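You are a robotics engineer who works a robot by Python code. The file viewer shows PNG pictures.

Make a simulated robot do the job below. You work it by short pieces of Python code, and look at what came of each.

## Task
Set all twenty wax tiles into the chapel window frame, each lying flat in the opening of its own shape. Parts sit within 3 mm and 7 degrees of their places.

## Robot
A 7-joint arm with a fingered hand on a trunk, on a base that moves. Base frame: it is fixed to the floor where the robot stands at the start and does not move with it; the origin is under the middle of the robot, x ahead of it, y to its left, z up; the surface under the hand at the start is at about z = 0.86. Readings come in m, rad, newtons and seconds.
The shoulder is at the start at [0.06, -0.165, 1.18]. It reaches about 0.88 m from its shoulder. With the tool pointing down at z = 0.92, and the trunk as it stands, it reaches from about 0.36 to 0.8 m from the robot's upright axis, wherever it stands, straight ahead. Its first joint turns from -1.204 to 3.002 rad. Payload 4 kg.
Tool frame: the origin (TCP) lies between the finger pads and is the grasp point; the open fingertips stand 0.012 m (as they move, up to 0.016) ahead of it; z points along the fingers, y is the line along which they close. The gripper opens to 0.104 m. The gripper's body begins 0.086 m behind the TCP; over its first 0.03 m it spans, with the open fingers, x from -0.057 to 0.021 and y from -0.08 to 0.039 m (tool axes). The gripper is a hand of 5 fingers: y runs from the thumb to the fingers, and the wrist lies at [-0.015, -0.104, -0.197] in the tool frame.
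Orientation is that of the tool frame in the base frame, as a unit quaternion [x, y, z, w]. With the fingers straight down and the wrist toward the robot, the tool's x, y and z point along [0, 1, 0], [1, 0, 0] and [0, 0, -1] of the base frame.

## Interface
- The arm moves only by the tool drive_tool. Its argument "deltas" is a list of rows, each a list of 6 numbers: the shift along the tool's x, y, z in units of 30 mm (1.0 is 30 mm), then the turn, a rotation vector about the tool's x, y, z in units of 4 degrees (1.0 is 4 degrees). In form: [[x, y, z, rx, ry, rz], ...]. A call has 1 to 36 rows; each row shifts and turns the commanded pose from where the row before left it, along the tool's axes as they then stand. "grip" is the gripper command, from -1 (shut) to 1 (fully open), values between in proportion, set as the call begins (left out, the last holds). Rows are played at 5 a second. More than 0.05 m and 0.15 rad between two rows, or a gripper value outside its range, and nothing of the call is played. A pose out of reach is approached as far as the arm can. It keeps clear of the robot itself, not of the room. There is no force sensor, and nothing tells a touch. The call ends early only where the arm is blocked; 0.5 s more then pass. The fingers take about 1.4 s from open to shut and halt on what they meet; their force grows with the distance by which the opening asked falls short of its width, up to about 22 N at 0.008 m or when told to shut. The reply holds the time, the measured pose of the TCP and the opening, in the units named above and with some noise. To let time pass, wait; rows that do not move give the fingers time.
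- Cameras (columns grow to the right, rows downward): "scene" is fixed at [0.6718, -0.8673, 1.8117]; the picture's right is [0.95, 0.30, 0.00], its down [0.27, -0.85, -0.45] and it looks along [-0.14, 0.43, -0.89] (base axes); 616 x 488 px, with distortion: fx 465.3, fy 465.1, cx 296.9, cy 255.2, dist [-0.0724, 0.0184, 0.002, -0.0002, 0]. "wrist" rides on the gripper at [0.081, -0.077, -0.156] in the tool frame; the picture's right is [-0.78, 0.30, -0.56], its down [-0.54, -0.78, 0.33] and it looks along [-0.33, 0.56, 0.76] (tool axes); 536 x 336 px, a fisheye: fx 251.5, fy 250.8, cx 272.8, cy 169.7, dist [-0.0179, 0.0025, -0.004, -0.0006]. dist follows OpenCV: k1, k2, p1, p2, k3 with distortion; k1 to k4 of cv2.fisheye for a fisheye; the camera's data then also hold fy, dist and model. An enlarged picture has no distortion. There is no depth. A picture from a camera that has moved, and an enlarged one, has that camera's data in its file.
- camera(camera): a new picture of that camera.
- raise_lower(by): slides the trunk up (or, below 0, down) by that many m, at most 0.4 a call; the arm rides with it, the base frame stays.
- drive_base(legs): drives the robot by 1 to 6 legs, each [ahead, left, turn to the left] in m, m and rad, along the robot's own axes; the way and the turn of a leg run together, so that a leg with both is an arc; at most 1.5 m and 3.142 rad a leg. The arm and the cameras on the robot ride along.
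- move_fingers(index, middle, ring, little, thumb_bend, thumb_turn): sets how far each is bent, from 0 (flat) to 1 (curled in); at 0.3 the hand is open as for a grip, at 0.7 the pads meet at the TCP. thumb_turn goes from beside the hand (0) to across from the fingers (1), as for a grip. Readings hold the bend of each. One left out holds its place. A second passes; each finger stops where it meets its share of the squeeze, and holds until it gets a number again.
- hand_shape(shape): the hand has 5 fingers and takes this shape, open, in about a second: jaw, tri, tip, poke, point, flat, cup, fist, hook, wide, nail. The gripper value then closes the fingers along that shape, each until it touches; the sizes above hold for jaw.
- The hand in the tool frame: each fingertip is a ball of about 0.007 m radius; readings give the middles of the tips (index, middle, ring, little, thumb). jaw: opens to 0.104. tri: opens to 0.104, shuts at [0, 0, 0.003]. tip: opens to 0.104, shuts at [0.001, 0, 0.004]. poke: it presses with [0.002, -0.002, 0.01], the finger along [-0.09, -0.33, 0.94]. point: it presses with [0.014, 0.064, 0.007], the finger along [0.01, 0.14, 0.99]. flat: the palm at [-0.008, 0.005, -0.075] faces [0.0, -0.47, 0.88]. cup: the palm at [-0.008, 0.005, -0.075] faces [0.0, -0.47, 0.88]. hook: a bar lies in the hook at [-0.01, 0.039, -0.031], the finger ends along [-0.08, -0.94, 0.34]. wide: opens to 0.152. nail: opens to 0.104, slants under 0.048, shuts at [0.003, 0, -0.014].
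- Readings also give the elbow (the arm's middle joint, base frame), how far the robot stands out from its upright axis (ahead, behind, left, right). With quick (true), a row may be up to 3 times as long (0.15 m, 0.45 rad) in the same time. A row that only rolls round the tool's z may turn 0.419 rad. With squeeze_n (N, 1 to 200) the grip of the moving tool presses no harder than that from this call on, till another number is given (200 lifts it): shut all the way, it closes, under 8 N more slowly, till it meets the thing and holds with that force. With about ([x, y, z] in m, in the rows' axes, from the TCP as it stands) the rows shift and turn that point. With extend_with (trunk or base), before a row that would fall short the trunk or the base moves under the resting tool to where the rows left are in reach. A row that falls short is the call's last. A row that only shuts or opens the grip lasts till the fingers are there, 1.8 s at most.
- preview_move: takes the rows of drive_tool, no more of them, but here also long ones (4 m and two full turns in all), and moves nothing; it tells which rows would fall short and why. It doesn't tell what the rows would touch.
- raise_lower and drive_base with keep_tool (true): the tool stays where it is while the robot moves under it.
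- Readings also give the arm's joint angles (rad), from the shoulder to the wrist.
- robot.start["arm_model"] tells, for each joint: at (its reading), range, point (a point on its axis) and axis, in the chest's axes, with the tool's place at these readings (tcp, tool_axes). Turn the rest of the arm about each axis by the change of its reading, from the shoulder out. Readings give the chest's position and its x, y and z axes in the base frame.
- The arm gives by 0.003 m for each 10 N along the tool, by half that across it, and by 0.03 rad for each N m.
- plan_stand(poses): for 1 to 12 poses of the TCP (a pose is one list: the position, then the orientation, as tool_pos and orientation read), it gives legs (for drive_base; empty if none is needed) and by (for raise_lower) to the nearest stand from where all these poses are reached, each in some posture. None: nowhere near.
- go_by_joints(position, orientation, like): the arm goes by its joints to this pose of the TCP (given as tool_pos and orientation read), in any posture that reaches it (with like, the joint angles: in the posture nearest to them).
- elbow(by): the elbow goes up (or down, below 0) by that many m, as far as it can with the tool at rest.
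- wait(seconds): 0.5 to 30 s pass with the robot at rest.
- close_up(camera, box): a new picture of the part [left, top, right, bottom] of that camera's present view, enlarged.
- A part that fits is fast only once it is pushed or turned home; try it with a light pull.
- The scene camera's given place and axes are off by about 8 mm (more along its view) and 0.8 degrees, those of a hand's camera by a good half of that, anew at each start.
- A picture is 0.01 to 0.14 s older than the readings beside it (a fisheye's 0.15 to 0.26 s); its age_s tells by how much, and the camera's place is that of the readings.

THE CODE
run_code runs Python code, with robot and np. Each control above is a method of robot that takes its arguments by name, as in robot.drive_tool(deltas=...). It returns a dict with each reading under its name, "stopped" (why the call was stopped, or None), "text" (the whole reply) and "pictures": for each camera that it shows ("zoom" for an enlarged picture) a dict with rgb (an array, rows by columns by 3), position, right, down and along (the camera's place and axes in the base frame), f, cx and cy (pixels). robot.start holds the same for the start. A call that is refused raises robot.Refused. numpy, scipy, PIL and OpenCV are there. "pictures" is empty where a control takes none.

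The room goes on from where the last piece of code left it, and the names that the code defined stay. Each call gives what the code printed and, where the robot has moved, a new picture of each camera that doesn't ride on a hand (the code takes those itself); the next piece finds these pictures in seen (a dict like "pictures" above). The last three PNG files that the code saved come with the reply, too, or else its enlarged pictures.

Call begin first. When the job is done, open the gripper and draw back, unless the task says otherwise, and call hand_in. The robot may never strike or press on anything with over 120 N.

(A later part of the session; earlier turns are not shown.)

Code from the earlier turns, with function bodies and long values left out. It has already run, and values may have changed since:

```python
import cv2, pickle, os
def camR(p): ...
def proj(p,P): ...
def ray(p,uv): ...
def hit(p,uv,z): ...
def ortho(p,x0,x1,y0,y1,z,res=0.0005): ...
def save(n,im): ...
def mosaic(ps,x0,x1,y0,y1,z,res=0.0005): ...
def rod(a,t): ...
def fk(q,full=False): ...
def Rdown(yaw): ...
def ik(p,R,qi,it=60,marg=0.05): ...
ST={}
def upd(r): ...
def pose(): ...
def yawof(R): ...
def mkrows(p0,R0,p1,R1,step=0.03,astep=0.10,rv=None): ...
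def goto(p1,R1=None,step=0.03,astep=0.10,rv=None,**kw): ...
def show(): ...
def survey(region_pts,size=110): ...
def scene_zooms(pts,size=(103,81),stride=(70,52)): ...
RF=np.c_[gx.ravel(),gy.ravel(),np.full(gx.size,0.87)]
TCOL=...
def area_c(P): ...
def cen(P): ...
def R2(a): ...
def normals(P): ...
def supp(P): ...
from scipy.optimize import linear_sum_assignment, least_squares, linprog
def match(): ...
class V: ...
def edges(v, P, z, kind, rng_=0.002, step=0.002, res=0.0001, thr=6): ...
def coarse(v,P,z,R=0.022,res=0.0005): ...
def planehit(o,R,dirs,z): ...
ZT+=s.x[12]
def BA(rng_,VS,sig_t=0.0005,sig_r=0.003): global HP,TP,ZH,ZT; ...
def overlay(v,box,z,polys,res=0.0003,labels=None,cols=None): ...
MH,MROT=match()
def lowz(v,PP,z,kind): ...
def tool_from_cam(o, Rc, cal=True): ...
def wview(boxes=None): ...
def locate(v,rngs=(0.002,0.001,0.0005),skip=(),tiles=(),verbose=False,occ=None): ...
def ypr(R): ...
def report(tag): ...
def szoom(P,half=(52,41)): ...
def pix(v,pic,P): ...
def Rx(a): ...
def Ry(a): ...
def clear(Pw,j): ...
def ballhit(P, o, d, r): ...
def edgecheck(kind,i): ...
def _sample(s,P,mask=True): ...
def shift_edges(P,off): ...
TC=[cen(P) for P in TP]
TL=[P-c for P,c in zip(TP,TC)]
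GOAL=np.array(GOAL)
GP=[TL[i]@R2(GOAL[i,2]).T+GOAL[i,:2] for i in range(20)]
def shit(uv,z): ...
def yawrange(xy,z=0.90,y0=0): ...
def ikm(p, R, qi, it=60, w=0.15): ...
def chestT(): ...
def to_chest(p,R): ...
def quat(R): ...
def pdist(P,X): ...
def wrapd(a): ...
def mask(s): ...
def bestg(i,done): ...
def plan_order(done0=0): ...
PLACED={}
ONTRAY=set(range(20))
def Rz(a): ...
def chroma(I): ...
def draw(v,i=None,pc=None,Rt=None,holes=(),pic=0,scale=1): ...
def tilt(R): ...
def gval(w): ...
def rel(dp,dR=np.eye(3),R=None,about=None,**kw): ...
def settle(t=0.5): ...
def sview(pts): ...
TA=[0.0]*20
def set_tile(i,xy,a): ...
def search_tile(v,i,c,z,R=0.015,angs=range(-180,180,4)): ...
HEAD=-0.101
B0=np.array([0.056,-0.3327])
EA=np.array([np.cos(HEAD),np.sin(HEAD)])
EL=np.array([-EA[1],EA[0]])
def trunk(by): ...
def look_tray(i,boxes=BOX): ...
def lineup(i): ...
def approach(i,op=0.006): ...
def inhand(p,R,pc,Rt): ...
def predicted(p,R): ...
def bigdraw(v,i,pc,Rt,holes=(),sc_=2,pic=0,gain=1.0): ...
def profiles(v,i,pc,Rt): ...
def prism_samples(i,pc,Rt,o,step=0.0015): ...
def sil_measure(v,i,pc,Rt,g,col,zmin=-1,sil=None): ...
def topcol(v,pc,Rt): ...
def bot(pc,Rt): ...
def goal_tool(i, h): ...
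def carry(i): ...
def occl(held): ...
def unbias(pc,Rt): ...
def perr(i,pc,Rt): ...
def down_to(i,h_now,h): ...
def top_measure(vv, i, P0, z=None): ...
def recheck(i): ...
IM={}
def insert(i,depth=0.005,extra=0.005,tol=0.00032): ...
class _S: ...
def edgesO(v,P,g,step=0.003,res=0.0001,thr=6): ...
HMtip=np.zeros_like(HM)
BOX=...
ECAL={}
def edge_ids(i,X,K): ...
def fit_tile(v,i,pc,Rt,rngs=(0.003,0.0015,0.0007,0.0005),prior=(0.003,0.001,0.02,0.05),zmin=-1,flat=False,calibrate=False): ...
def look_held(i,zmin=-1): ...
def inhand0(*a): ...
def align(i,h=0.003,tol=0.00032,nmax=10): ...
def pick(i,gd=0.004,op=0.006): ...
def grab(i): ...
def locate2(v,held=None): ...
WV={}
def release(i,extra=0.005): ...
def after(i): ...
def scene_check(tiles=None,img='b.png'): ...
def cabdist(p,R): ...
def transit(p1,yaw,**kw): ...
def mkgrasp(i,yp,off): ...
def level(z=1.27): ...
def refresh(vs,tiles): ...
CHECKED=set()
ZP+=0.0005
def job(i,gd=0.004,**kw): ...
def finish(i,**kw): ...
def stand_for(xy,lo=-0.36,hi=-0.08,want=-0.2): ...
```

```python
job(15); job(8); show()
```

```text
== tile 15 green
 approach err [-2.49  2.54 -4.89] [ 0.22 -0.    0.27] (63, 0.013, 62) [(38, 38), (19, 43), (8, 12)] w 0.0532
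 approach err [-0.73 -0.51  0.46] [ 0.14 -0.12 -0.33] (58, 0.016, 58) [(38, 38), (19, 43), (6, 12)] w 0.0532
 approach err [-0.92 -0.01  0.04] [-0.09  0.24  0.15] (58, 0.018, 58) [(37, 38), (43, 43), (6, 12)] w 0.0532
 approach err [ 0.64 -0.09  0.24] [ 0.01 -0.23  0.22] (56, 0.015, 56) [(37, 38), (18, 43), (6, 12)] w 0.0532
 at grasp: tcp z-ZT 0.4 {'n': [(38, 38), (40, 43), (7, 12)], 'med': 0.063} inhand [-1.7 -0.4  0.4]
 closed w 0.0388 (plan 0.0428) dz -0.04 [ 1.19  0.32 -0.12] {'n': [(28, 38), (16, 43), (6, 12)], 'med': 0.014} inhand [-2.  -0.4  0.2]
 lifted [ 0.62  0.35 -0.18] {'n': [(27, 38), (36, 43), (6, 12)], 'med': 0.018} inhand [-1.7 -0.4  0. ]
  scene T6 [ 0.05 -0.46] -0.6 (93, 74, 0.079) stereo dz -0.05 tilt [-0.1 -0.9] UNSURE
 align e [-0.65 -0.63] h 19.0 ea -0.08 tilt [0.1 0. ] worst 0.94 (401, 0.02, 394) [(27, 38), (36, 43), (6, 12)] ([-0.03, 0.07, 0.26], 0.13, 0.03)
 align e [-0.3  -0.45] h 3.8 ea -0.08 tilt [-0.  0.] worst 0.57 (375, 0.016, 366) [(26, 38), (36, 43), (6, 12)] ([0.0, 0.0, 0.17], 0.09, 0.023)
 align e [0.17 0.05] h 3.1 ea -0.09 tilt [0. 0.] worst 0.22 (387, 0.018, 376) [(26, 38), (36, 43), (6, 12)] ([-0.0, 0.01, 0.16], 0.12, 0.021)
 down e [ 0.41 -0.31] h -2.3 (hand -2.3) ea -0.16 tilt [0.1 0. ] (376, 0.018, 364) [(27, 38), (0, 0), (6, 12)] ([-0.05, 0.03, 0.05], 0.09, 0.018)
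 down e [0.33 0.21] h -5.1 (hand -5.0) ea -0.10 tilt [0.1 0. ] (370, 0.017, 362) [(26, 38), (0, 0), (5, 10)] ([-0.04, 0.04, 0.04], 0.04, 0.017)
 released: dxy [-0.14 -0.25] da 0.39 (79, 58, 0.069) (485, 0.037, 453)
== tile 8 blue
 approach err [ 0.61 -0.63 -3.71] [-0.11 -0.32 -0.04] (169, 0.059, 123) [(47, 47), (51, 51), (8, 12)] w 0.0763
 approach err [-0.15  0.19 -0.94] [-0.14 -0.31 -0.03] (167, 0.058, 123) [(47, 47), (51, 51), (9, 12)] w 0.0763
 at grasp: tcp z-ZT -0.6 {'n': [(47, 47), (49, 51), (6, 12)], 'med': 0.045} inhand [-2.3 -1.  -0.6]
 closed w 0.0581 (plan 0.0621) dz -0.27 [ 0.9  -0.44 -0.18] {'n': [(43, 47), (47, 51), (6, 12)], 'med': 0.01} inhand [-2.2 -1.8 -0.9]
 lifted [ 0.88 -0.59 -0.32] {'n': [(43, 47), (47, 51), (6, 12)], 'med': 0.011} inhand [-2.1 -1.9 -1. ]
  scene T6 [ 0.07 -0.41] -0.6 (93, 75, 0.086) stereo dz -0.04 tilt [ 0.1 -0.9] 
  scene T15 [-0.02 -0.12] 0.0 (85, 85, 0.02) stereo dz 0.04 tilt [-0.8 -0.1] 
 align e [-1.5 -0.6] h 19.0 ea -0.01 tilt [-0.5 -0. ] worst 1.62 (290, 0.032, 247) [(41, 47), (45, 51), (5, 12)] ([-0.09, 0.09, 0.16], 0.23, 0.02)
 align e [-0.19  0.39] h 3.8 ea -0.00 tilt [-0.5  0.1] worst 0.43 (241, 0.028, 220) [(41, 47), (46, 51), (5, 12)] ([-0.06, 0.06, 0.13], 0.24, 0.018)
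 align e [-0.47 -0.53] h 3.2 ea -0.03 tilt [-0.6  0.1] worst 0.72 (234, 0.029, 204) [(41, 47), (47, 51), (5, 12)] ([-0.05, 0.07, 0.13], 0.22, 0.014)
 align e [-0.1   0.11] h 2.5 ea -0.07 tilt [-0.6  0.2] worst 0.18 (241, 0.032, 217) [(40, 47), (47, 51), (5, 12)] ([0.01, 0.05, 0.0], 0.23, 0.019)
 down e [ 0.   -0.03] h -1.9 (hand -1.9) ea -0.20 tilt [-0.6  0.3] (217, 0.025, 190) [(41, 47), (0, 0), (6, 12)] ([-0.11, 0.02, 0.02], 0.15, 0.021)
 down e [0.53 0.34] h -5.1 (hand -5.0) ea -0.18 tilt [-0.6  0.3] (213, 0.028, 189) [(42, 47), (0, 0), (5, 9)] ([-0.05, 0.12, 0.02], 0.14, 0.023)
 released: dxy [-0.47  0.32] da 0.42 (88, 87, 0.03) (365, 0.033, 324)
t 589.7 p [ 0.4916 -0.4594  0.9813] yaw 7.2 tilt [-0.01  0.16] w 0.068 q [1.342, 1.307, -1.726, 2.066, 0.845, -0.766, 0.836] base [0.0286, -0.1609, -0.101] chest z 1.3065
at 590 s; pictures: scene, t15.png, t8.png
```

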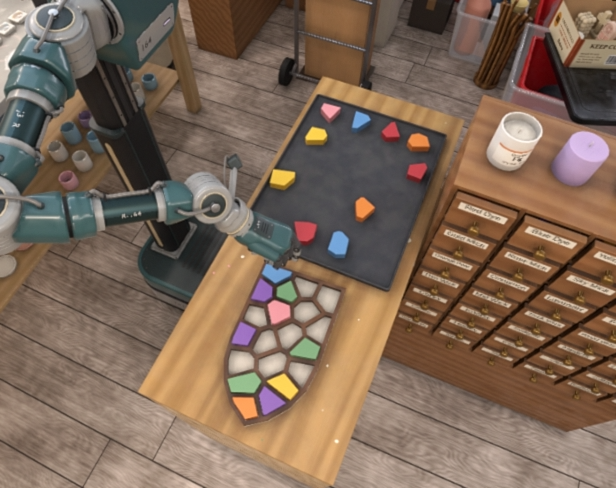

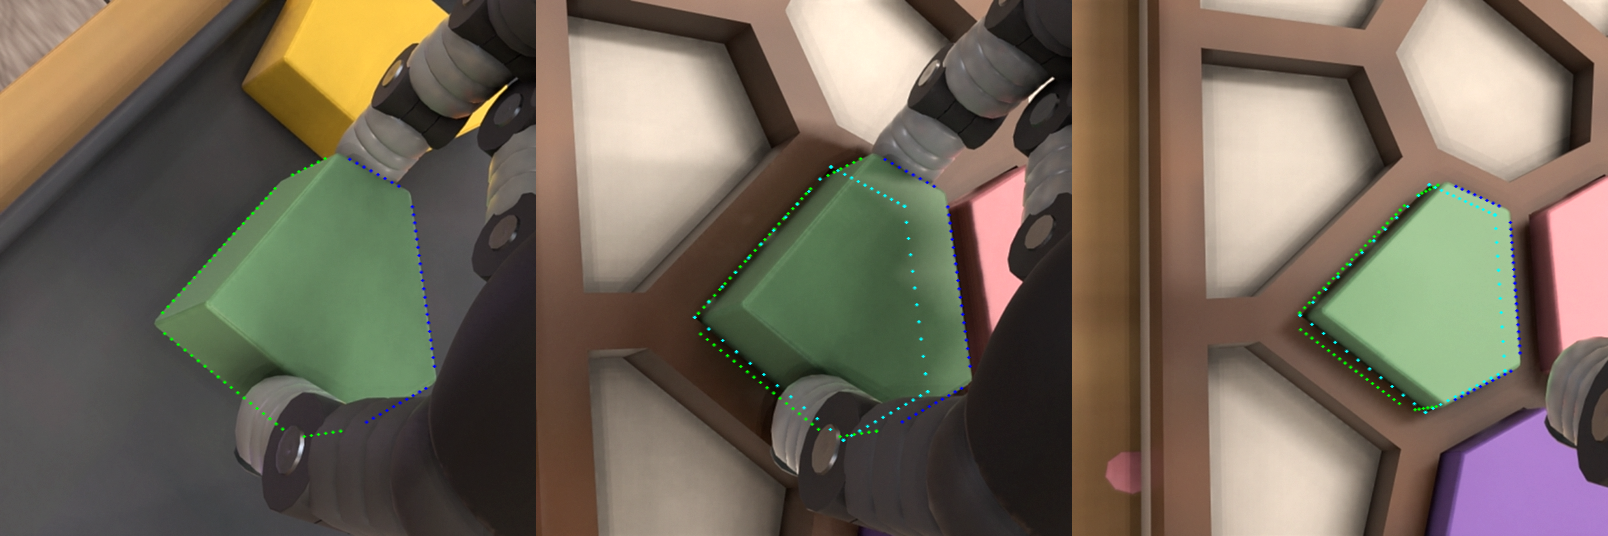

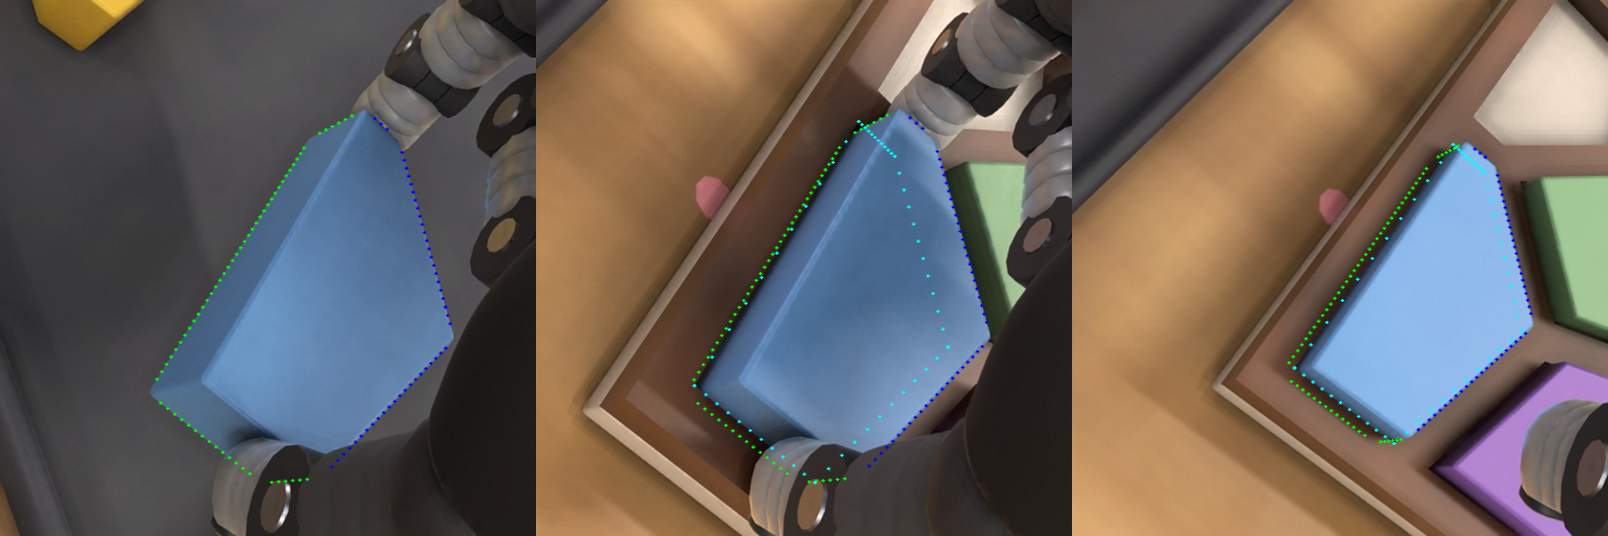

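```python
job(4)
level(); stand_for(TC[1],lo=-0.16,hi=-0.08,want=-0.11); job(1); show()
```

```text
== tile 4 yellow
 approach err [-0.38 -0.73 -5.09] [ 0.31 -0.26 -0.25] (169, 0.056, 149) [(46, 50), (37, 43), (6, 12)] w 0.0599
 approach err [-0.05 -0.01 -0.28] [0.09 0.14 0.28] (167, 0.052, 142) [(46, 50), (36, 43), (6, 12)] w 0.0599
 at grasp: tcp z-ZT -0.6 {'n': [(40, 50), (39, 43), (6, 12)], 'med': 0.051} inhand [-1.3 -1.  -0.6]
 closed w 0.0442 (plan 0.0480) dz 0.14 [0.   0.37 0.35] {'n': [(40, 50), (29, 43), (6, 12)], 'med': 0.016} inhand [-0.9 -1.6 -0.6]
 lifted [-0.08  0.34  0.42] {'n': [(40, 50), (29, 43), (6, 12)], 'med': 0.019} inhand [-0.9 -1.6 -0.4]
  scene T8 [-0.49  0.3 ] 0.5 (102, 101, 0.017) stereo dz -0.03 tilt [0.  0.1] 
 align e [1.23 1.04] h 19.6 ea -0.01 tilt [0.3 0.2] worst 1.61 (645, 0.033, 568) [(38, 50), (29, 43), (6, 12)] ([-0.02, -0.04, 0.19], 0.15, 0.028)
 align e [0.04 0.4 ] h 2.8 ea 0.04 tilt [0.3 0.2] worst 0.42 (595, 0.029, 530) [(40, 50), (29, 43), (6, 12)] ([0.03, -0.05, 0.13], 0.14, 0.022)
 align e [-0.6  0. ] h 3.1 ea 0.05 tilt [0.3 0.2] worst 0.63 (582, 0.029, 523) [(39, 50), (29, 43), (6, 12)] ([0.03, -0.05, 0.13], 0.14, 0.025)
 align e [-0.1 -0.1] h 3.2 ea 0.06 tilt [0.3 0.2] worst 0.17 (595, 0.032, 527) [(39, 50), (29, 43), (6, 12)] ([0.03, -0.06, 0.12], 0.14, 0.025)
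 down e [-0.4  -0.48] h -1.8 (hand -1.8) ea 0.31 tilt [0.2 0.1] (579, 0.03, 523) [(32, 50), (0, 0), (6, 12)] ([-0.02, -0.05, -0.0], 0.27, 0.033)
 down e [-0.14 -0.43] h -5.4 (hand -5.4) ea 0.11 tilt [0.2 0.3] (565, 0.028, 515) [(33, 50), (0, 0), (4, 8)] ([-0.25, 0.06, -0.05], 0.1, 0.032)
 released: dxy [-0.09  0.5 ] da 0.29 (82, 82, 0.044) (697, 0.044, 628)
== tile 1 blue
 approach err [-3.69  1.61 -4.27] [0.5  0.13 0.16] (111, 0.024, 109) [(60, 67), (31, 35), (6, 12)] w 0.0484
 approach err [-0.06 -0.12 -0.04] [-0.03 -0.07  0.14] (103, 0.027, 100) [(60, 67), (30, 35), (6, 12)] w 0.0484
Traceback (most recent call last):
  File "code51", line 3, in <module>
    level(); stand_for(TC[1],lo=-0.16,hi=-0.08,want=-0.11); job(1); show()
                                                            ~~~^^^
  File "code48", line 4, in job
    print('== tile',i,TCOL[i]); level(); pick(i,gd=gd); finish(i,**kw)
                                         ~~~~^^^^^^^^^
  File "code42", line 76, in pick
    trunk(ZT-gd+0.0037-p[2]); grab(i)
                              ~~~~^^^
  File "code42", line 80, in grab
    assert np.linalg.norm(pc[:2]-TC[i])<0.002,'tile moved before closing'
           ^^^^^^^^^^^^^^^^^^^^^^^^^^^^^^^^^^
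AssertionError: tile moved before closing
at 636 s; pictures: scene, t4.png
```

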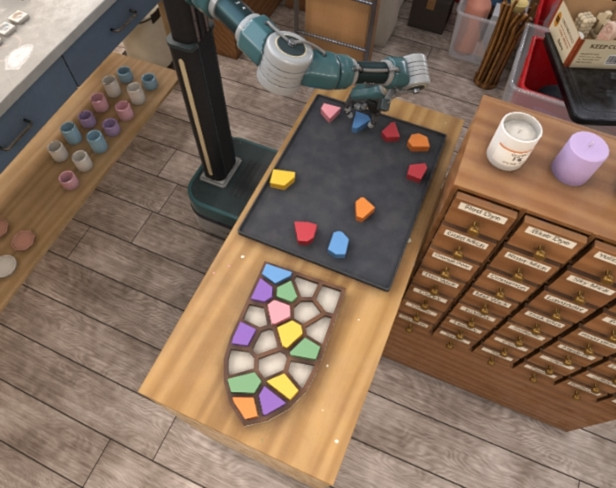

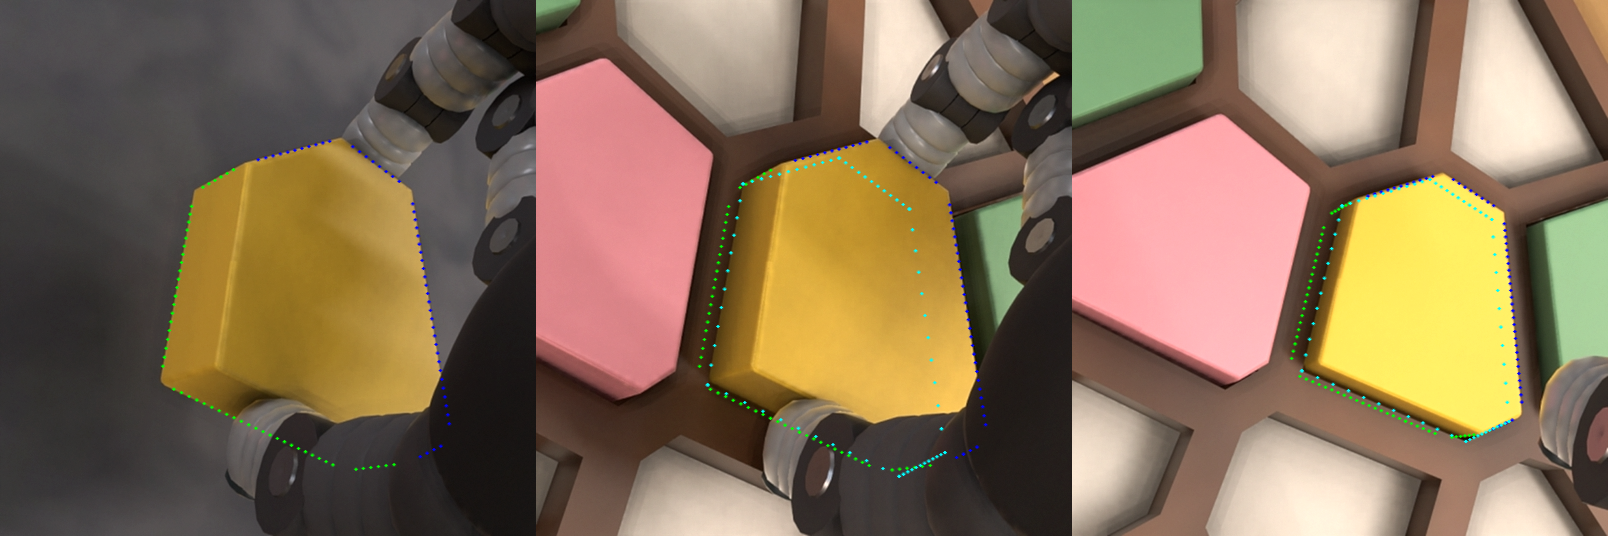

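```python
v,p,R=look_tray(1); print(v.q,v.d,p,ypr(R),ST['tool_pos'])
pc,Rt,q=fit_tile(v,1,np.r_[TC[1],ZT],Rz(TA[1]),flat=True); print(pc-np.r_[TC[1],ZT],tilt(Rt),q)
save('a.png',bigdraw(v,1,pc,Rt,sc_=1))
z=szoom(pc); vs=V([z],'scene'); a,b,q=fit_tile(vs,1,np.r_[TC[1],ZT],Rz(TA[1]),flat=True); print(a-np.r_[TC[1],ZT],tilt(b),q); save('b.png',bigdraw(vs,1,a,b,sc_=2))
```

```text
None [0. 0. 0. 0. 0. 0.] [0.5567 0.0469 0.8854] [164.8871  -0.1301   0.3815] [0.5553, 0.0462, 0.8861]
[-0.0023  0.0021  0.    ] [-0.0454  0.     -0.    ] {'n': [(59, 67), (29, 35), (6, 12)], 'med': 0.005}
[ 0.0001 -0.0002  0.    ] [-0.1236 -0.     -0.    ] {'n': [(59, 67), (32, 35), (1, 12)], 'med': 0.085}
at 636 s; pictures: a.png, b.png
```

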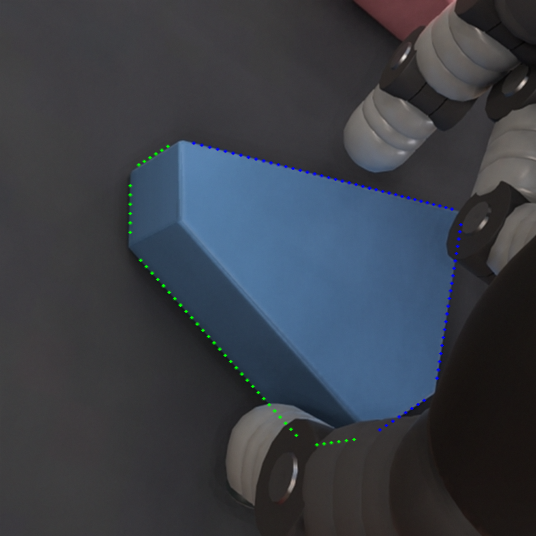

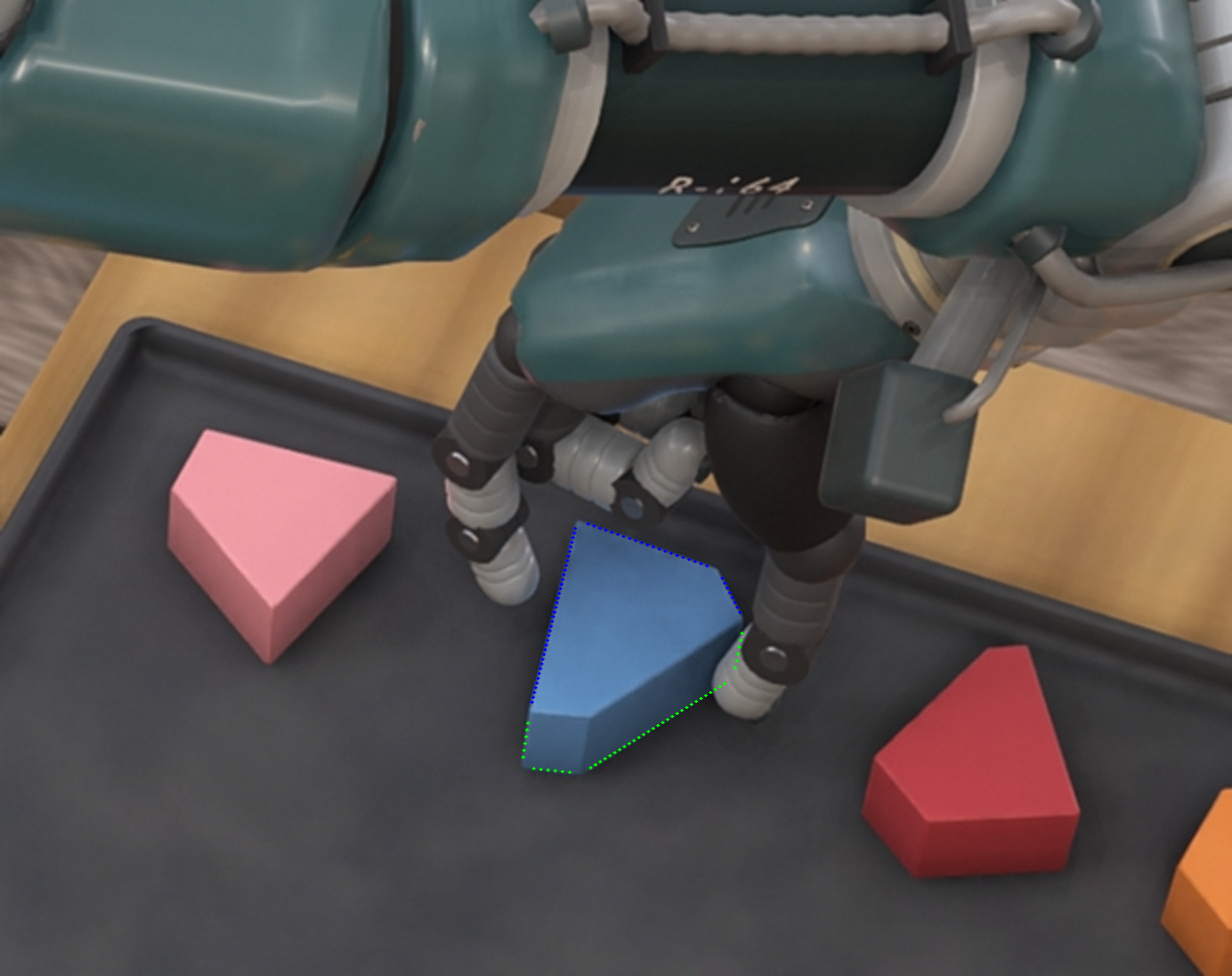

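```python
def look_tray(i,boxes=None):
    v=wview(BOX+[[280,20,420,140]] if boxes is None else boxes); v.hm=HMtip
    if i in ONTRAY:
        try:
            c=np.r_[TC[i],ZT]; pc,Rt,q=fit_tile(v,i,c,Rz(TA[i]),rngs=(0.004,0.002,0.001,0.0005),prior=(0.01,0.0008,0.001,0.1))
            if q['n'][0][0]+q['n'][1][0]>50 and np.linalg.norm(pc-c)<0.006: v.d[:3]=v.R0@(c-pc)
        except Exception as e: print('  seed failed',e)
    d0=v.d.copy()
    try:
        p,R=locate(v,(0.001,0.0006) if i in ONTRAY else (0.002,0.001,0.0006),tiles=[k for k in ONTRAY],skip=[MH[k] for k in PLACED])
        if v.q[2]<60 or (i in ONTRAY and np.linalg.norm(v.d[:3]-d0[:3])>0.0012): raise ValueError
    except Exception as e:
        v.d=d0; p,R=tool_from_cam(*v.cam()); v.q=None
    return v,p,R
for k in [k for k in ECAL if k[0]==1]: del ECAL[k]
v,p,R=look_tray(1); print(v.q,v.d,p)
grab(1); finish(1); show()
```

```text
(91, 0.02, 86) [-0.0009  0.0012 -0.0025  0.0003  0.0047 -0.0036] [0.5591 0.0446 0.8858]
 at grasp: tcp z-ZT -0.1 {'n': [(59, 67), (27, 35), (6, 12)], 'med': 0.036} inhand [ 0.2  2.  -0.1]
 closed w 0.0321 (plan 0.0368) dz 0.12 [-0.01 -0.1   0.02] {'n': [(56, 67), (25, 35), (6, 12)], 'med': 0.01} inhand [-0.3  1.6 -0.1]
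 lifted [ 0.83  0.27 -0.5 ] {'n': [(54, 67), (25, 35), (6, 12)], 'med': 0.011} inhand [-0.2  1.3 -0.1]
  scene T4 [-0.25  0.69] 0.2 (75, 75, 0.049) stereo dz 0.17 tilt [ 0.3 -0.4] 
 align e [ 0.41 -1.48] h 20.2 ea 1.28 tilt [0.1 0.3] worst 2.15 (284, 0.029, 261) [(43, 67), (25, 35), (6, 12)] ([-0.24, -0.21, 0.11], 1.02, 0.024)
 align e [-0.2  0.6] h 2.3 ea -0.38 tilt [0.  0.4] worst 0.82 (242, 0.029, 220) [(47, 67), (25, 35), (6, 12)] ([-0.14, -0.06, -0.02], 0.42, 0.031)
 align e [-0.2   0.67] h 2.4 ea -0.36 tilt [0.1 0.4] worst 0.87 (238, 0.029, 218) [(42, 67), (25, 35), (6, 12)] ([-0.13, -0.05, -0.01], 0.4, 0.025)
 align e [ 0.14 -0.69] h 3.7 ea 0.16 tilt [-0.   0.8] worst 0.78 (233, 0.03, 214) [(45, 67), (25, 35), (6, 12)] ([-0.12, -0.05, -0.03], 0.35, 0.017)
 align e [0.01 0.03] h 3.9 ea 0.06 tilt [-0.2 -0.3] worst 0.06 (235, 0.03, 217) [(46, 67), (25, 35), (6, 12)] ([-0.16, -0.06, 0.02], 0.48, 0.024)
 down e [ 0.1  -0.12] h -2.4 (hand -2.4) ea 0.16 tilt [-0.3 -0.3] (226, 0.036, 209) [(49, 67), (0, 0), (6, 12)] ([-0.03, -0.03, 0.0], 0.13, 0.022)
 down e [-0.16  0.49] h -5.0 (hand -5.1) ea -0.27 tilt [-0.2 -0.3] (219, 0.032, 205) [(45, 67), (0, 0), (1, 10)] ([-0.2, 0.53, -0.07], 0.33, 0.077)
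 released: dxy [ 0.03 -1.9 ] da 0.63 (67, 67, 0.03) (441, 0.044, 369)
Traceback (most recent call last):
  File "code53", line 18, in <module>
    grab(1); finish(1); show()
             ~~~~~~^^^
  File "code48", line 8, in finish
    carry(i); insert(i,**kw); os.replace('a.png','t%d.png'%i)
              ~~~~~~^^^^^^^^
  File "code40", line 35, in insert
    assert np.linalg.norm(x[:2]-GOAL[i,:2])<0.0012 and q[1]>0.6*q[0],'seat doubtful'
           ^^^^^^^^^^^^^^^^^^^^^^^^^^^^^^^^^^^^^^^^^^^^^^^^^^^^^^^^^
AssertionError: seat doubtful
at 665 s; pictures: scene, a.png
```

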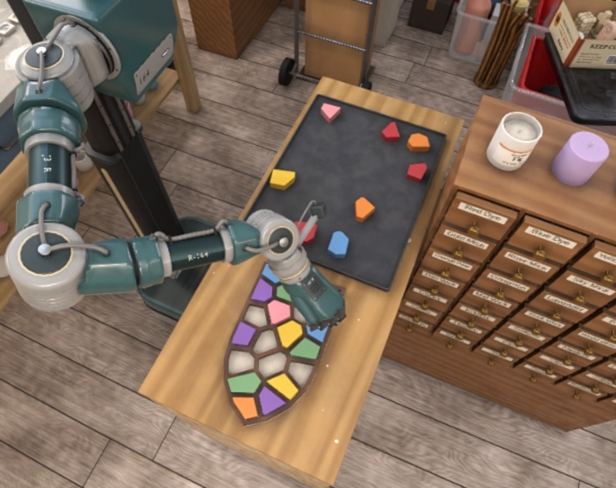

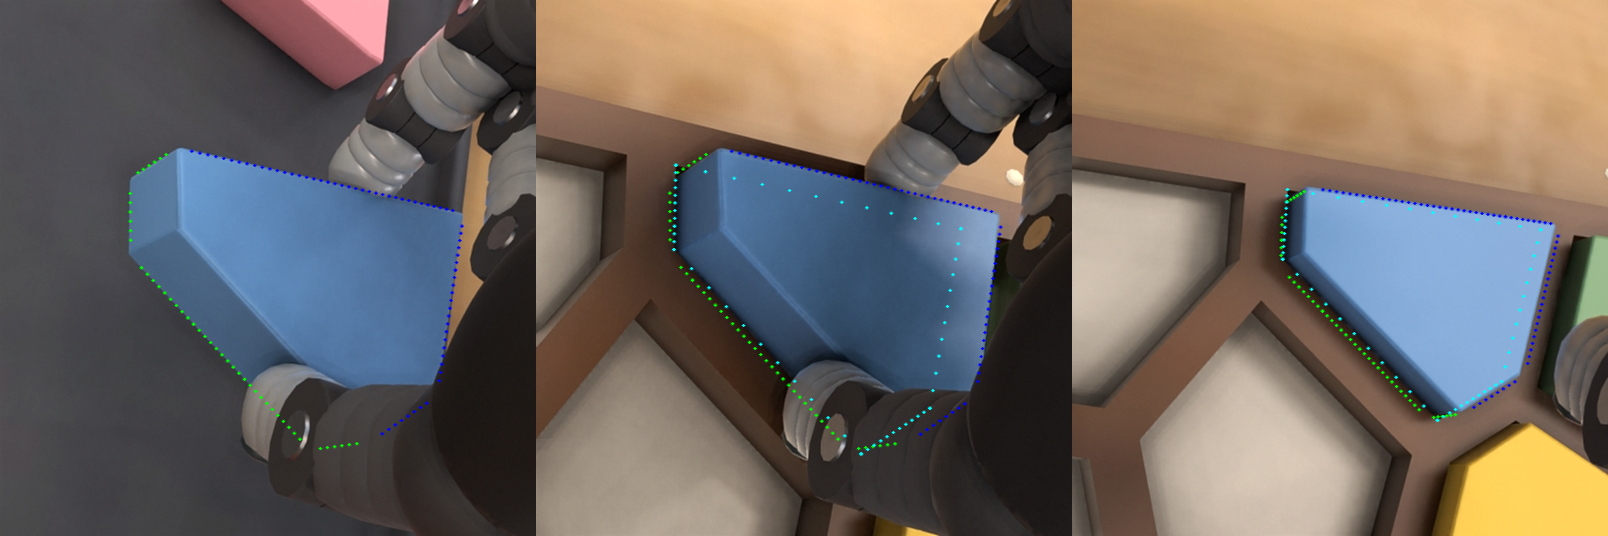

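```python
level(); transit([0.58,-0.32,0.99],20); settle()
vs=V(scene_zooms(RF),'scene'); refresh(vs,[1]); save('a.png',overlay(vs,(0.44,0.67,-0.80,-0.43),ZP,[GP[k] for k in PLACED],0.0004))
x,q=top_measure([vs],1,None); y,q=top_measure([vs,WV[1]],1,x); print(y-np.r_[GOAL[1],ZP,0,0],q)
def top_measure(vv,i,P0,z=None):
    z=ZP if z is None else z; best=None
    def poly(x): return TL[i]@R2(x[2]).T+x[:2]
    for rngs in ((0.0009,0.0006,0.0005),(0.002,0.001,0.0005)):
        x=np.r_[GOAL[i],z,0,0] if P0 is None else P0
        for g in rngs:
            M=[]
            for v in vv:
                e,d,o,fc=edges(v,poly(x),x[3],'T',g,step=0.0015); M.append((v.cam(),e,d))
            def f(y):
                P=poly(y); N,L=normals(P); out=[]
                for cm,e,d in M:
                    W=planehit(*cm,d,y[3]); W=planehit(*cm,d,y[3]+(W-y[:2])@y[4:6]); out.append(((W-P[e])*N[e]).sum(1)/max(0.0001,g/6))
                return np.r_[np.concatenate(out),(y[3]-z)/(0.005 if len(vv)>1 else 0.00002),y[4:6]/(0.1 if len(vv)>1 else 0.0002)]
            s=least_squares(f,x,loss='cauchy',x_scale=[1e-3,1e-3,.02,1e-3,.02,.02]); x=s.x
        r=s.fun[:-3]*0.1; q=(len(r),int((np.abs(r)<0.25).sum()),round(float(np.median(np.abs(r))),3))
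        if best is None or q[1]>best[1][1]: best=(x,q)
    return best
x,q=top_measure([WV[1]],1,None); print(x-np.r_[GOAL[1],ZP,0,0],q)
```

```text
scene T1 [ 0.29 -0.56] 0.7 (66, 66, 0.028) stereo dz -0.30 tilt [-3.1  2.1] 
[ 0.0004 -0.0008  0.0172 -0.0003 -0.0548  0.036 ] (122, 98, 0.048)
[ 0.     -0.0019  0.0109  0.     -0.     -0.    ] (67, 67, 0.03)
at 669 s; pictures: scene, a.png
```

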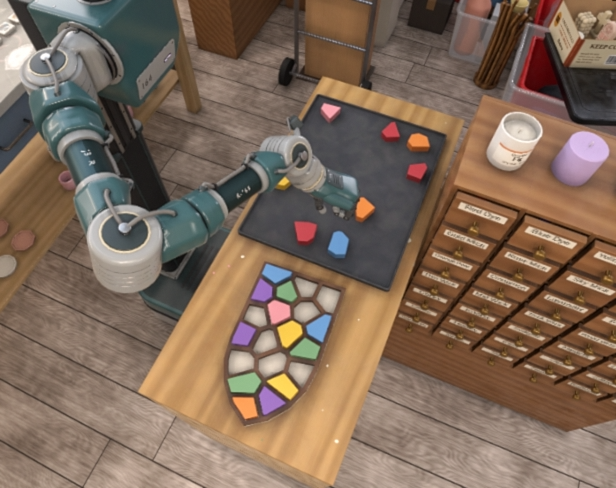

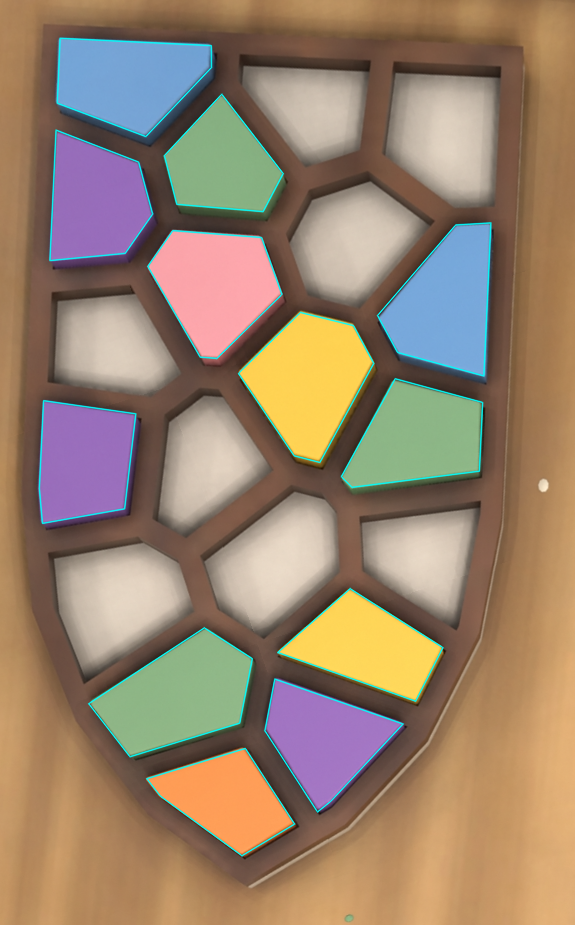

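```python
def insert(i,depth=0.005,extra=0.005,tol=0.00032):
    ok,v,p,R,pc,Rt=align(i,tol=tol,nmax=16); assert ok,'not aligned'
    h=perr(i,pc,Rt)[1]
    for hh in ([-0.002,-depth] if depth>0.003 else [-depth]):
        v,p,R,pc,Rt,q,h=down_to(i,h,hh); IM['ins']=bigdraw(v,i,pc,Rt,holes=[MH[i]],gain=1.3,sc_=1); save('a.png',np.hstack([IM['pick'],IM['ins']]))
        assert np.abs(q['slip'][0][:2]).max()<0.9 and q['slip'][0][2]>-0.6 and q['slip'][1]<2.5 and q['med']<0.12,'tile shifted on the way in'
    v,x,q=release(i,extra); IM['rel']=bigdraw(v,i,np.r_[x[:2],ZP],Rz(x[2]),holes=[MH[i]],gain=1.2,sc_=1); save('a.png',np.hstack([IM['pick'],IM['ins'],IM['rel']]))
    assert np.linalg.norm(x[:2]-GOAL[i,:2])<0.0012 and q[1]>0.6*q[0],'seat doubtful'
job(11); job(2); show()
```

```text
== tile 11 yellow
 approach err [-2.56  4.44 -4.5 ] [ 0.1  -0.06  0.11] None [(62, 62), (46, 46), (6, 12)] w 0.0548
 approach err [-0.4  -0.31 -0.45] [ 0.08 -0.17  0.07] None [(62, 62), (46, 46), (0, 12)] w 0.0548
 at grasp: tcp z-ZT -1.0 {'n': [(50, 62), (45, 46), (6, 12)], 'med': 0.013} inhand [-0.   3.3 -1. ]
 closed w 0.0404 (plan 0.0444) dz -0.94 [0.26 0.08 0.04] {'n': [(45, 62), (38, 46), (6, 12)], 'med': 0.013} inhand [-0.   3.2 -1. ]
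 lifted [0.34 0.19 0.2 ] {'n': [(48, 62), (39, 46), (6, 12)], 'med': 0.013} inhand [-0.   3.1 -0.9]
 align e [-0.25 -0.54] h 20.9 ea -0.19 tilt [ 0.4 -0.3] worst 0.70 (290, 0.032, 264) [(41, 62), (39, 46), (6, 12)] ([-0.09, -0.01, 0.16], 0.14, 0.029)
 align e [ 0.56 -0.51] h 3.4 ea -0.17 tilt [ 0.4 -0.4] worst 0.86 (241, 0.032, 224) [(45, 62), (39, 46), (5, 12)] ([-0.09, -0.04, 0.16], 0.14, 0.019)
 align e [-0.14 -0.05] h 2.6 ea -0.14 tilt [ 0.4 -0.3] worst 0.23 (232, 0.032, 211) [(44, 62), (39, 46), (6, 12)] ([-0.09, -0.03, 0.17], 0.13, 0.018)
 down e [0.49 0.35] h -2.1 (hand -2.1) ea -0.07 tilt [ 0.3 -0.4] (226, 0.03, 203) [(43, 62), (0, 0), (6, 12)] ([0.04, -0.07, 0.02], 0.12, 0.027)
 down e [ 0.24 -0.1 ] h -5.1 (hand -5.1) ea -0.20 tilt [ 0.4 -0.4] (223, 0.027, 203) [(46, 62), (0, 0), (5, 10)] ([0.05, -0.08, 0.02], 0.04, 0.026)
 released: dxy [-0.06 -0.61] da 0.51 (94, 88, 0.015) (467, 0.046, 399)
== tile 2 red
 approach err [-1.3   2.04 -4.16] [ 0.14 -0.03  0.26] None [(51, 51), (40, 41), (1, 6)] w 0.0525
 approach err [-0.2  -0.23  0.69] [ 0.02 -0.13 -0.27] None [(51, 51), (39, 41), (1, 6)] w 0.0525
 at grasp: tcp z-ZT 0.1 {'n': [(51, 51), (39, 41), (6, 6)], 'med': 0.03} inhand [2.5 4.6 0.1]
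 closed w 0.0352 (plan 0.0414) dz 0.49 [0.4  0.04 0.09] {'n': [(49, 51), (33, 41), (0, 6)], 'med': 0.013} inhand [3.  3.6 0. ]
 lifted [ 1.   -0.37  0.51] {'n': [(48, 51), (33, 41), (0, 6)], 'med': 0.011} inhand [3.1 3.5 0. ]
  scene T11 [-0.31 -0.09] 0.5 (78, 78, 0.016) stereo dz -0.14 tilt [-0.8  0.3] 
 align e [-0.54  2.2 ] h 18.2 ea -1.99 tilt [-0.5  0.3] worst 3.24 (456, 0.059, 393) [(43, 51), (33, 41), (0, 12)] ([-0.43, -0.17, 0.02], 1.78, 0.037)
 align e [-0.1  -0.28] h 3.4 ea 0.74 tilt [-0.3  0.1] worst 0.71 (446, 0.068, 380) [(49, 51), (31, 41), (0, 6)] ([0.37, 0.09, 0.15], 0.94, 0.024)
 align e [-0.49 -0.53] h 2.2 ea 0.30 tilt [-0.3  0. ] worst 0.89 (443, 0.063, 378) [(50, 51), (31, 41), (0, 6)] ([-0.02, 0.03, 0.07], 0.11, 0.018)
 align e [-0.05 -0.13] h 3.4 ea 2.50 tilt [-0.1 -0.1] worst 1.56 (437, 0.065, 370) [(48, 51), (32, 41), (0, 6)] ([0.07, 0.31, 0.17], 2.28, 0.037)
 align e [-0.31 -0.71] h 2.4 ea -1.37 tilt [-0.8 -0.3] worst 1.40 (442, 0.064, 372) [(46, 51), (31, 41), (0, 6)] ([-0.56, 0.13, 0.06], 1.39, 0.022)
 align e [0.25 0.13] h 2.6 ea -0.56 tilt [-0.   0.4] worst 0.59 (430, 0.064, 361) [(48, 51), (32, 41), (0, 6)] ([-0.04, 0.03, 0.08], 0.22, 0.023)
 align e [-0.5   0.19] h 2.7 ea -0.05 tilt [-0.   0.3] worst 0.55 (435, 0.062, 367) [(48, 51), (31, 41), (0, 6)] ([-0.05, 0.03, 0.09], 0.22, 0.019)
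 align e [ 0.07 -0.14] h 3.9 ea -0.06 tilt [-0.   0.4] worst 0.19 (441, 0.061, 377) [(48, 51), (31, 41), (0, 6)] ([-0.04, 0.03, 0.08], 0.23, 0.025)
 down e [-0.37  0.07] h -1.7 (hand -1.7) ea -0.07 tilt [-0.1  0.3] (426, 0.066, 357) [(48, 51), (0, 0), (0, 6)] ([-0.0, -0.06, 0.01], 0.08, 0.022)
 down e [-0.04  0.41] h -4.8 (hand -4.8) ea -0.02 tilt [-0.1  0.3] (423, 0.069, 351) [(50, 51), (0, 0), (0, 5)] ([0.01, -0.07, 0.01], 0.1, 0.026)
 released: dxy [0.02 0.44] da -0.48 (82, 82, 0.02) (513, 0.052, 459)
t 740.2 p [ 0.5636 -0.4686  0.9789] yaw 99.8 tilt [-0.08 -0.35] w 0.0451 q [1.354, 0.977, -1.6, 1.349, 2.152, -1.321, -1.623] base [0.0731, -0.1705, -0.102] chest z 1.3005
at 740 s; pictures: scene, t11.png, t2.png
```

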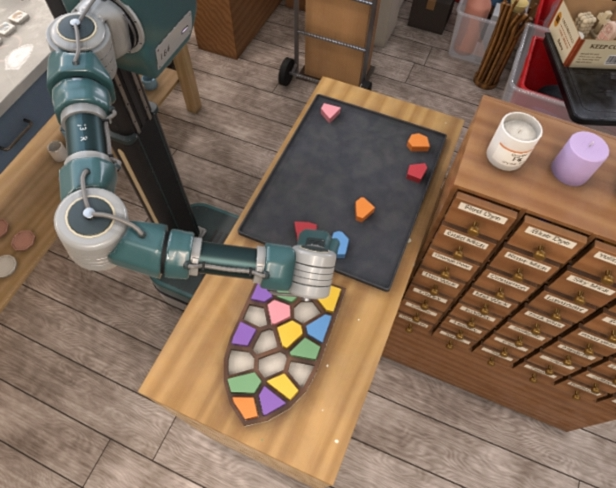

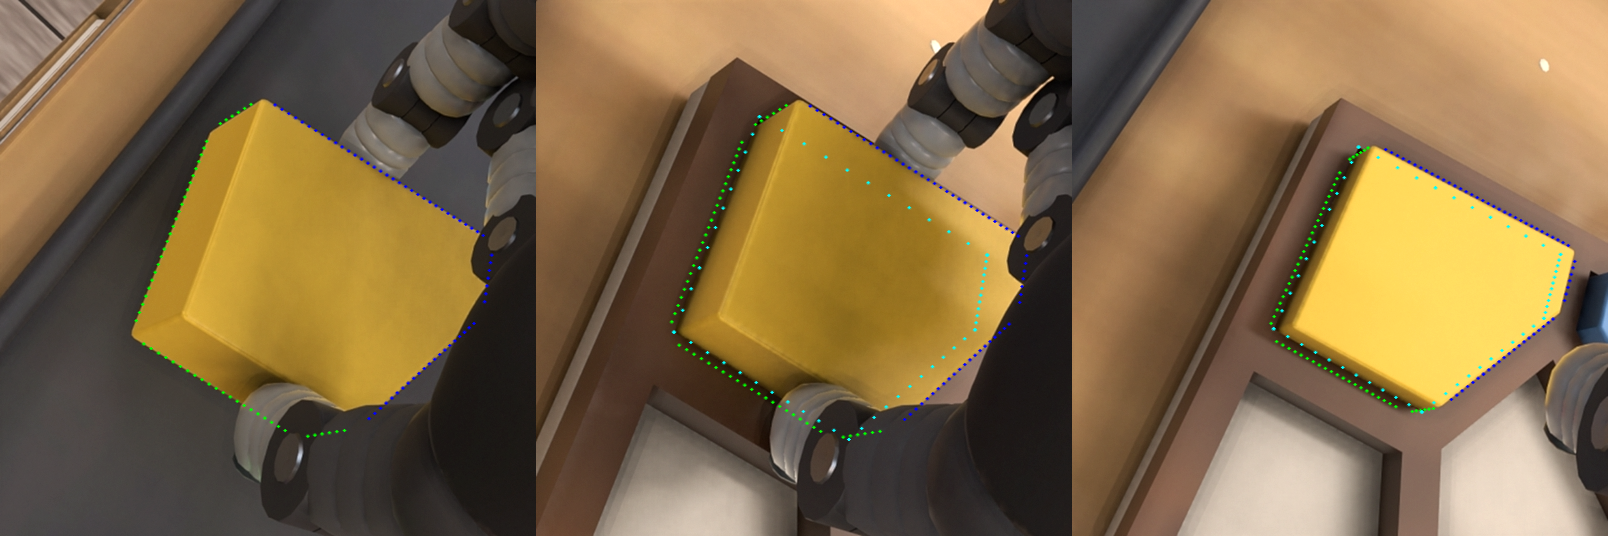

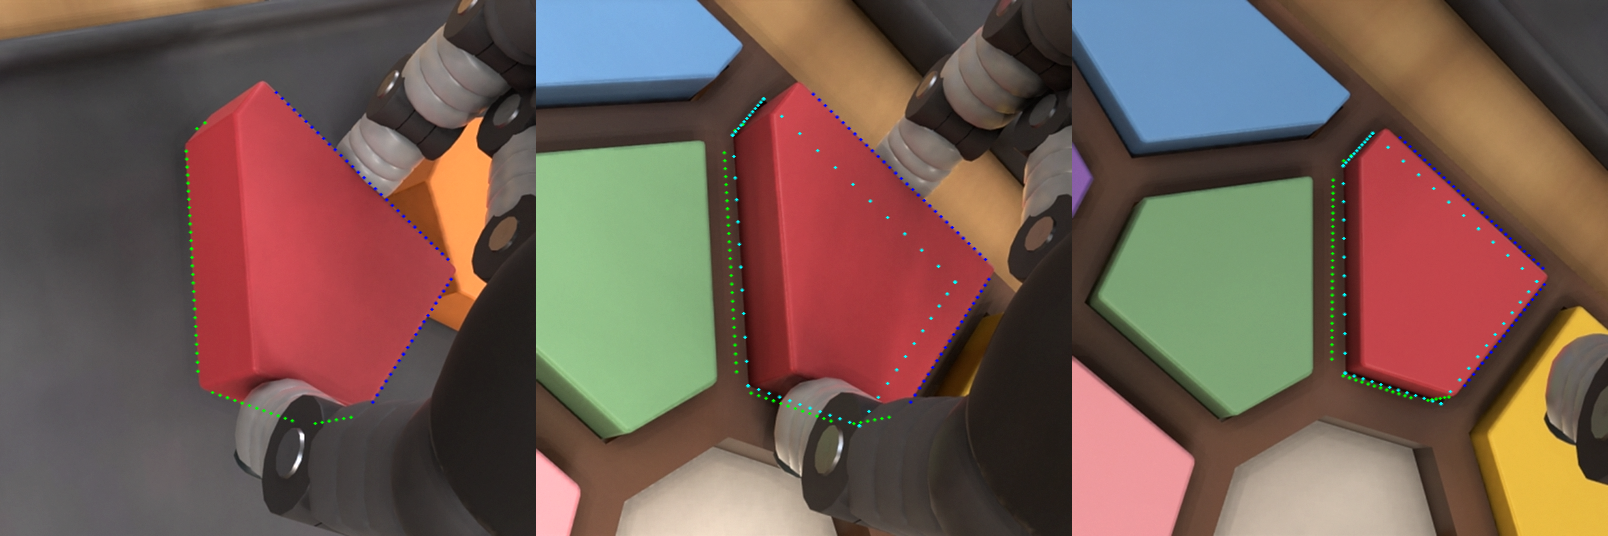

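```python
i=3; level(); pick(3,gd=0.003)
todo=[k for k in PLACED if k not in CHECKED]; refresh(V(scene_zooms(np.array([np.r_[q,ZP] for k in todo for q in GP[k]])),'scene'),todo)
carry(3); ok,v,p,R,pc,Rt=align(3,h=0.0028,tol=0.0003,nmax=16); print(ok)
if ok:
    h=perr(i,pc,Rt)[1]; v,p,R,pc,Rt,q,h=down_to(i,h,-0.0013); print(ST['fingertips'][0],ST['fingertips'][4])
save('b.png',bigdraw(v,i,pc,Rt,holes=[MH[i]],gain=1.3))
```

```text
approach err [-0.58  0.53 -5.72] [0.17 0.1  0.01] None [(59, 59), (35, 35), (8, 12)] w 0.0626
 at grasp: tcp z-ZT 1.0 {'n': [(57, 59), (35, 35), (12, 12)], 'med': 0.013} inhand [3.3 2.  1. ]
 closed w 0.0464 (plan 0.0510) dz 0.58 [ 0.31 -0.3   0.35] {'n': [(54, 59), (29, 35), (6, 12)], 'med': 0.008} inhand [3.8 3.3 0.6]
 lifted [ 0.24 -0.26  0.48] {'n': [(55, 59), (29, 35), (6, 12)], 'med': 0.011} inhand [3.8 3.3 0.6]
  scene T2 [-0.56 -0.01] -0.4 (94, 78, 0.065) stereo dz -0.08 tilt [-0.3 -0.8] 
 align e [-2.07  0.97] h 19.3 ea 0.22 tilt [-0.3  0.3] worst 2.39 (607, 0.055, 505) [(51, 59), (29, 35), (6, 12)] ([0.2, 0.14, 0.11], 0.28, 0.015)
 align e [-0.15  0.68] h 2.1 ea 0.31 tilt [-0.2  0.4] worst 0.87 (592, 0.061, 488) [(41, 59), (29, 35), (6, 12)] ([0.18, 0.18, 0.11], 0.37, 0.014)
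 align e [-0.57 -0.05] h 3.3 ea 0.24 tilt [-0.4  0.3] worst 0.68 (592, 0.056, 489) [(43, 59), (29, 35), (6, 12)] ([0.23, 0.12, 0.06], 0.32, 0.015)
 align e [-0.33  0.48] h 2.3 ea 0.31 tilt [-0.2  0.4] worst 0.75 (599, 0.058, 498) [(42, 59), (29, 35), (6, 12)] ([0.19, 0.16, 0.11], 0.38, 0.014)
 align e [0.22 0.13] h 3.5 ea -0.29 tilt [-0.4  0.2] worst 0.39 (586, 0.056, 489) [(44, 59), (29, 35), (6, 12)] ([0.24, 0.11, 0.04], 0.29, 0.013)
 align e [ 0.09 -0.13] h 2.5 ea 0.31 tilt [-0.2  0.3] worst 0.32 (597, 0.058, 493) [(43, 59), (29, 35), (6, 12)] ([0.19, 0.16, 0.11], 0.38, 0.013)
 align e [0.45 0.33] h 3.7 ea -0.26 tilt [-0.2  0.1] worst 0.67 (583, 0.057, 481) [(44, 59), (29, 35), (6, 12)] ([0.23, 0.12, 0.05], 0.31, 0.016)
 align e [ 0.01 -0.43] h 2.7 ea -0.28 tilt [-0.2  0.1] worst 0.59 (590, 0.057, 490) [(42, 59), (29, 35), (6, 12)] ([0.21, 0.15, 0.08], 0.3, 0.015)
 align e [0.2  0.11] h 3.9 ea 0.20 tilt [-0.2 -0. ] worst 0.32 (595, 0.057, 494) [(43, 59), (29, 35), (6, 12)] ([0.24, 0.12, 0.05], 0.3, 0.014)
True
 down e [ 0.28 -0.42] h -1.7 (hand -1.7) ea 0.30 tilt [-0.3  0. ] (545, 0.059, 455) [(46, 59), (0, 0), (6, 12)] ([0.06, 0.03, -0.01], 0.13, 0.014)
[0.0003, 0.0312, 0.0043] [0.0003, -0.0307, 0.0032]
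at 771 s; pictures: scene, a.png, b.png
```

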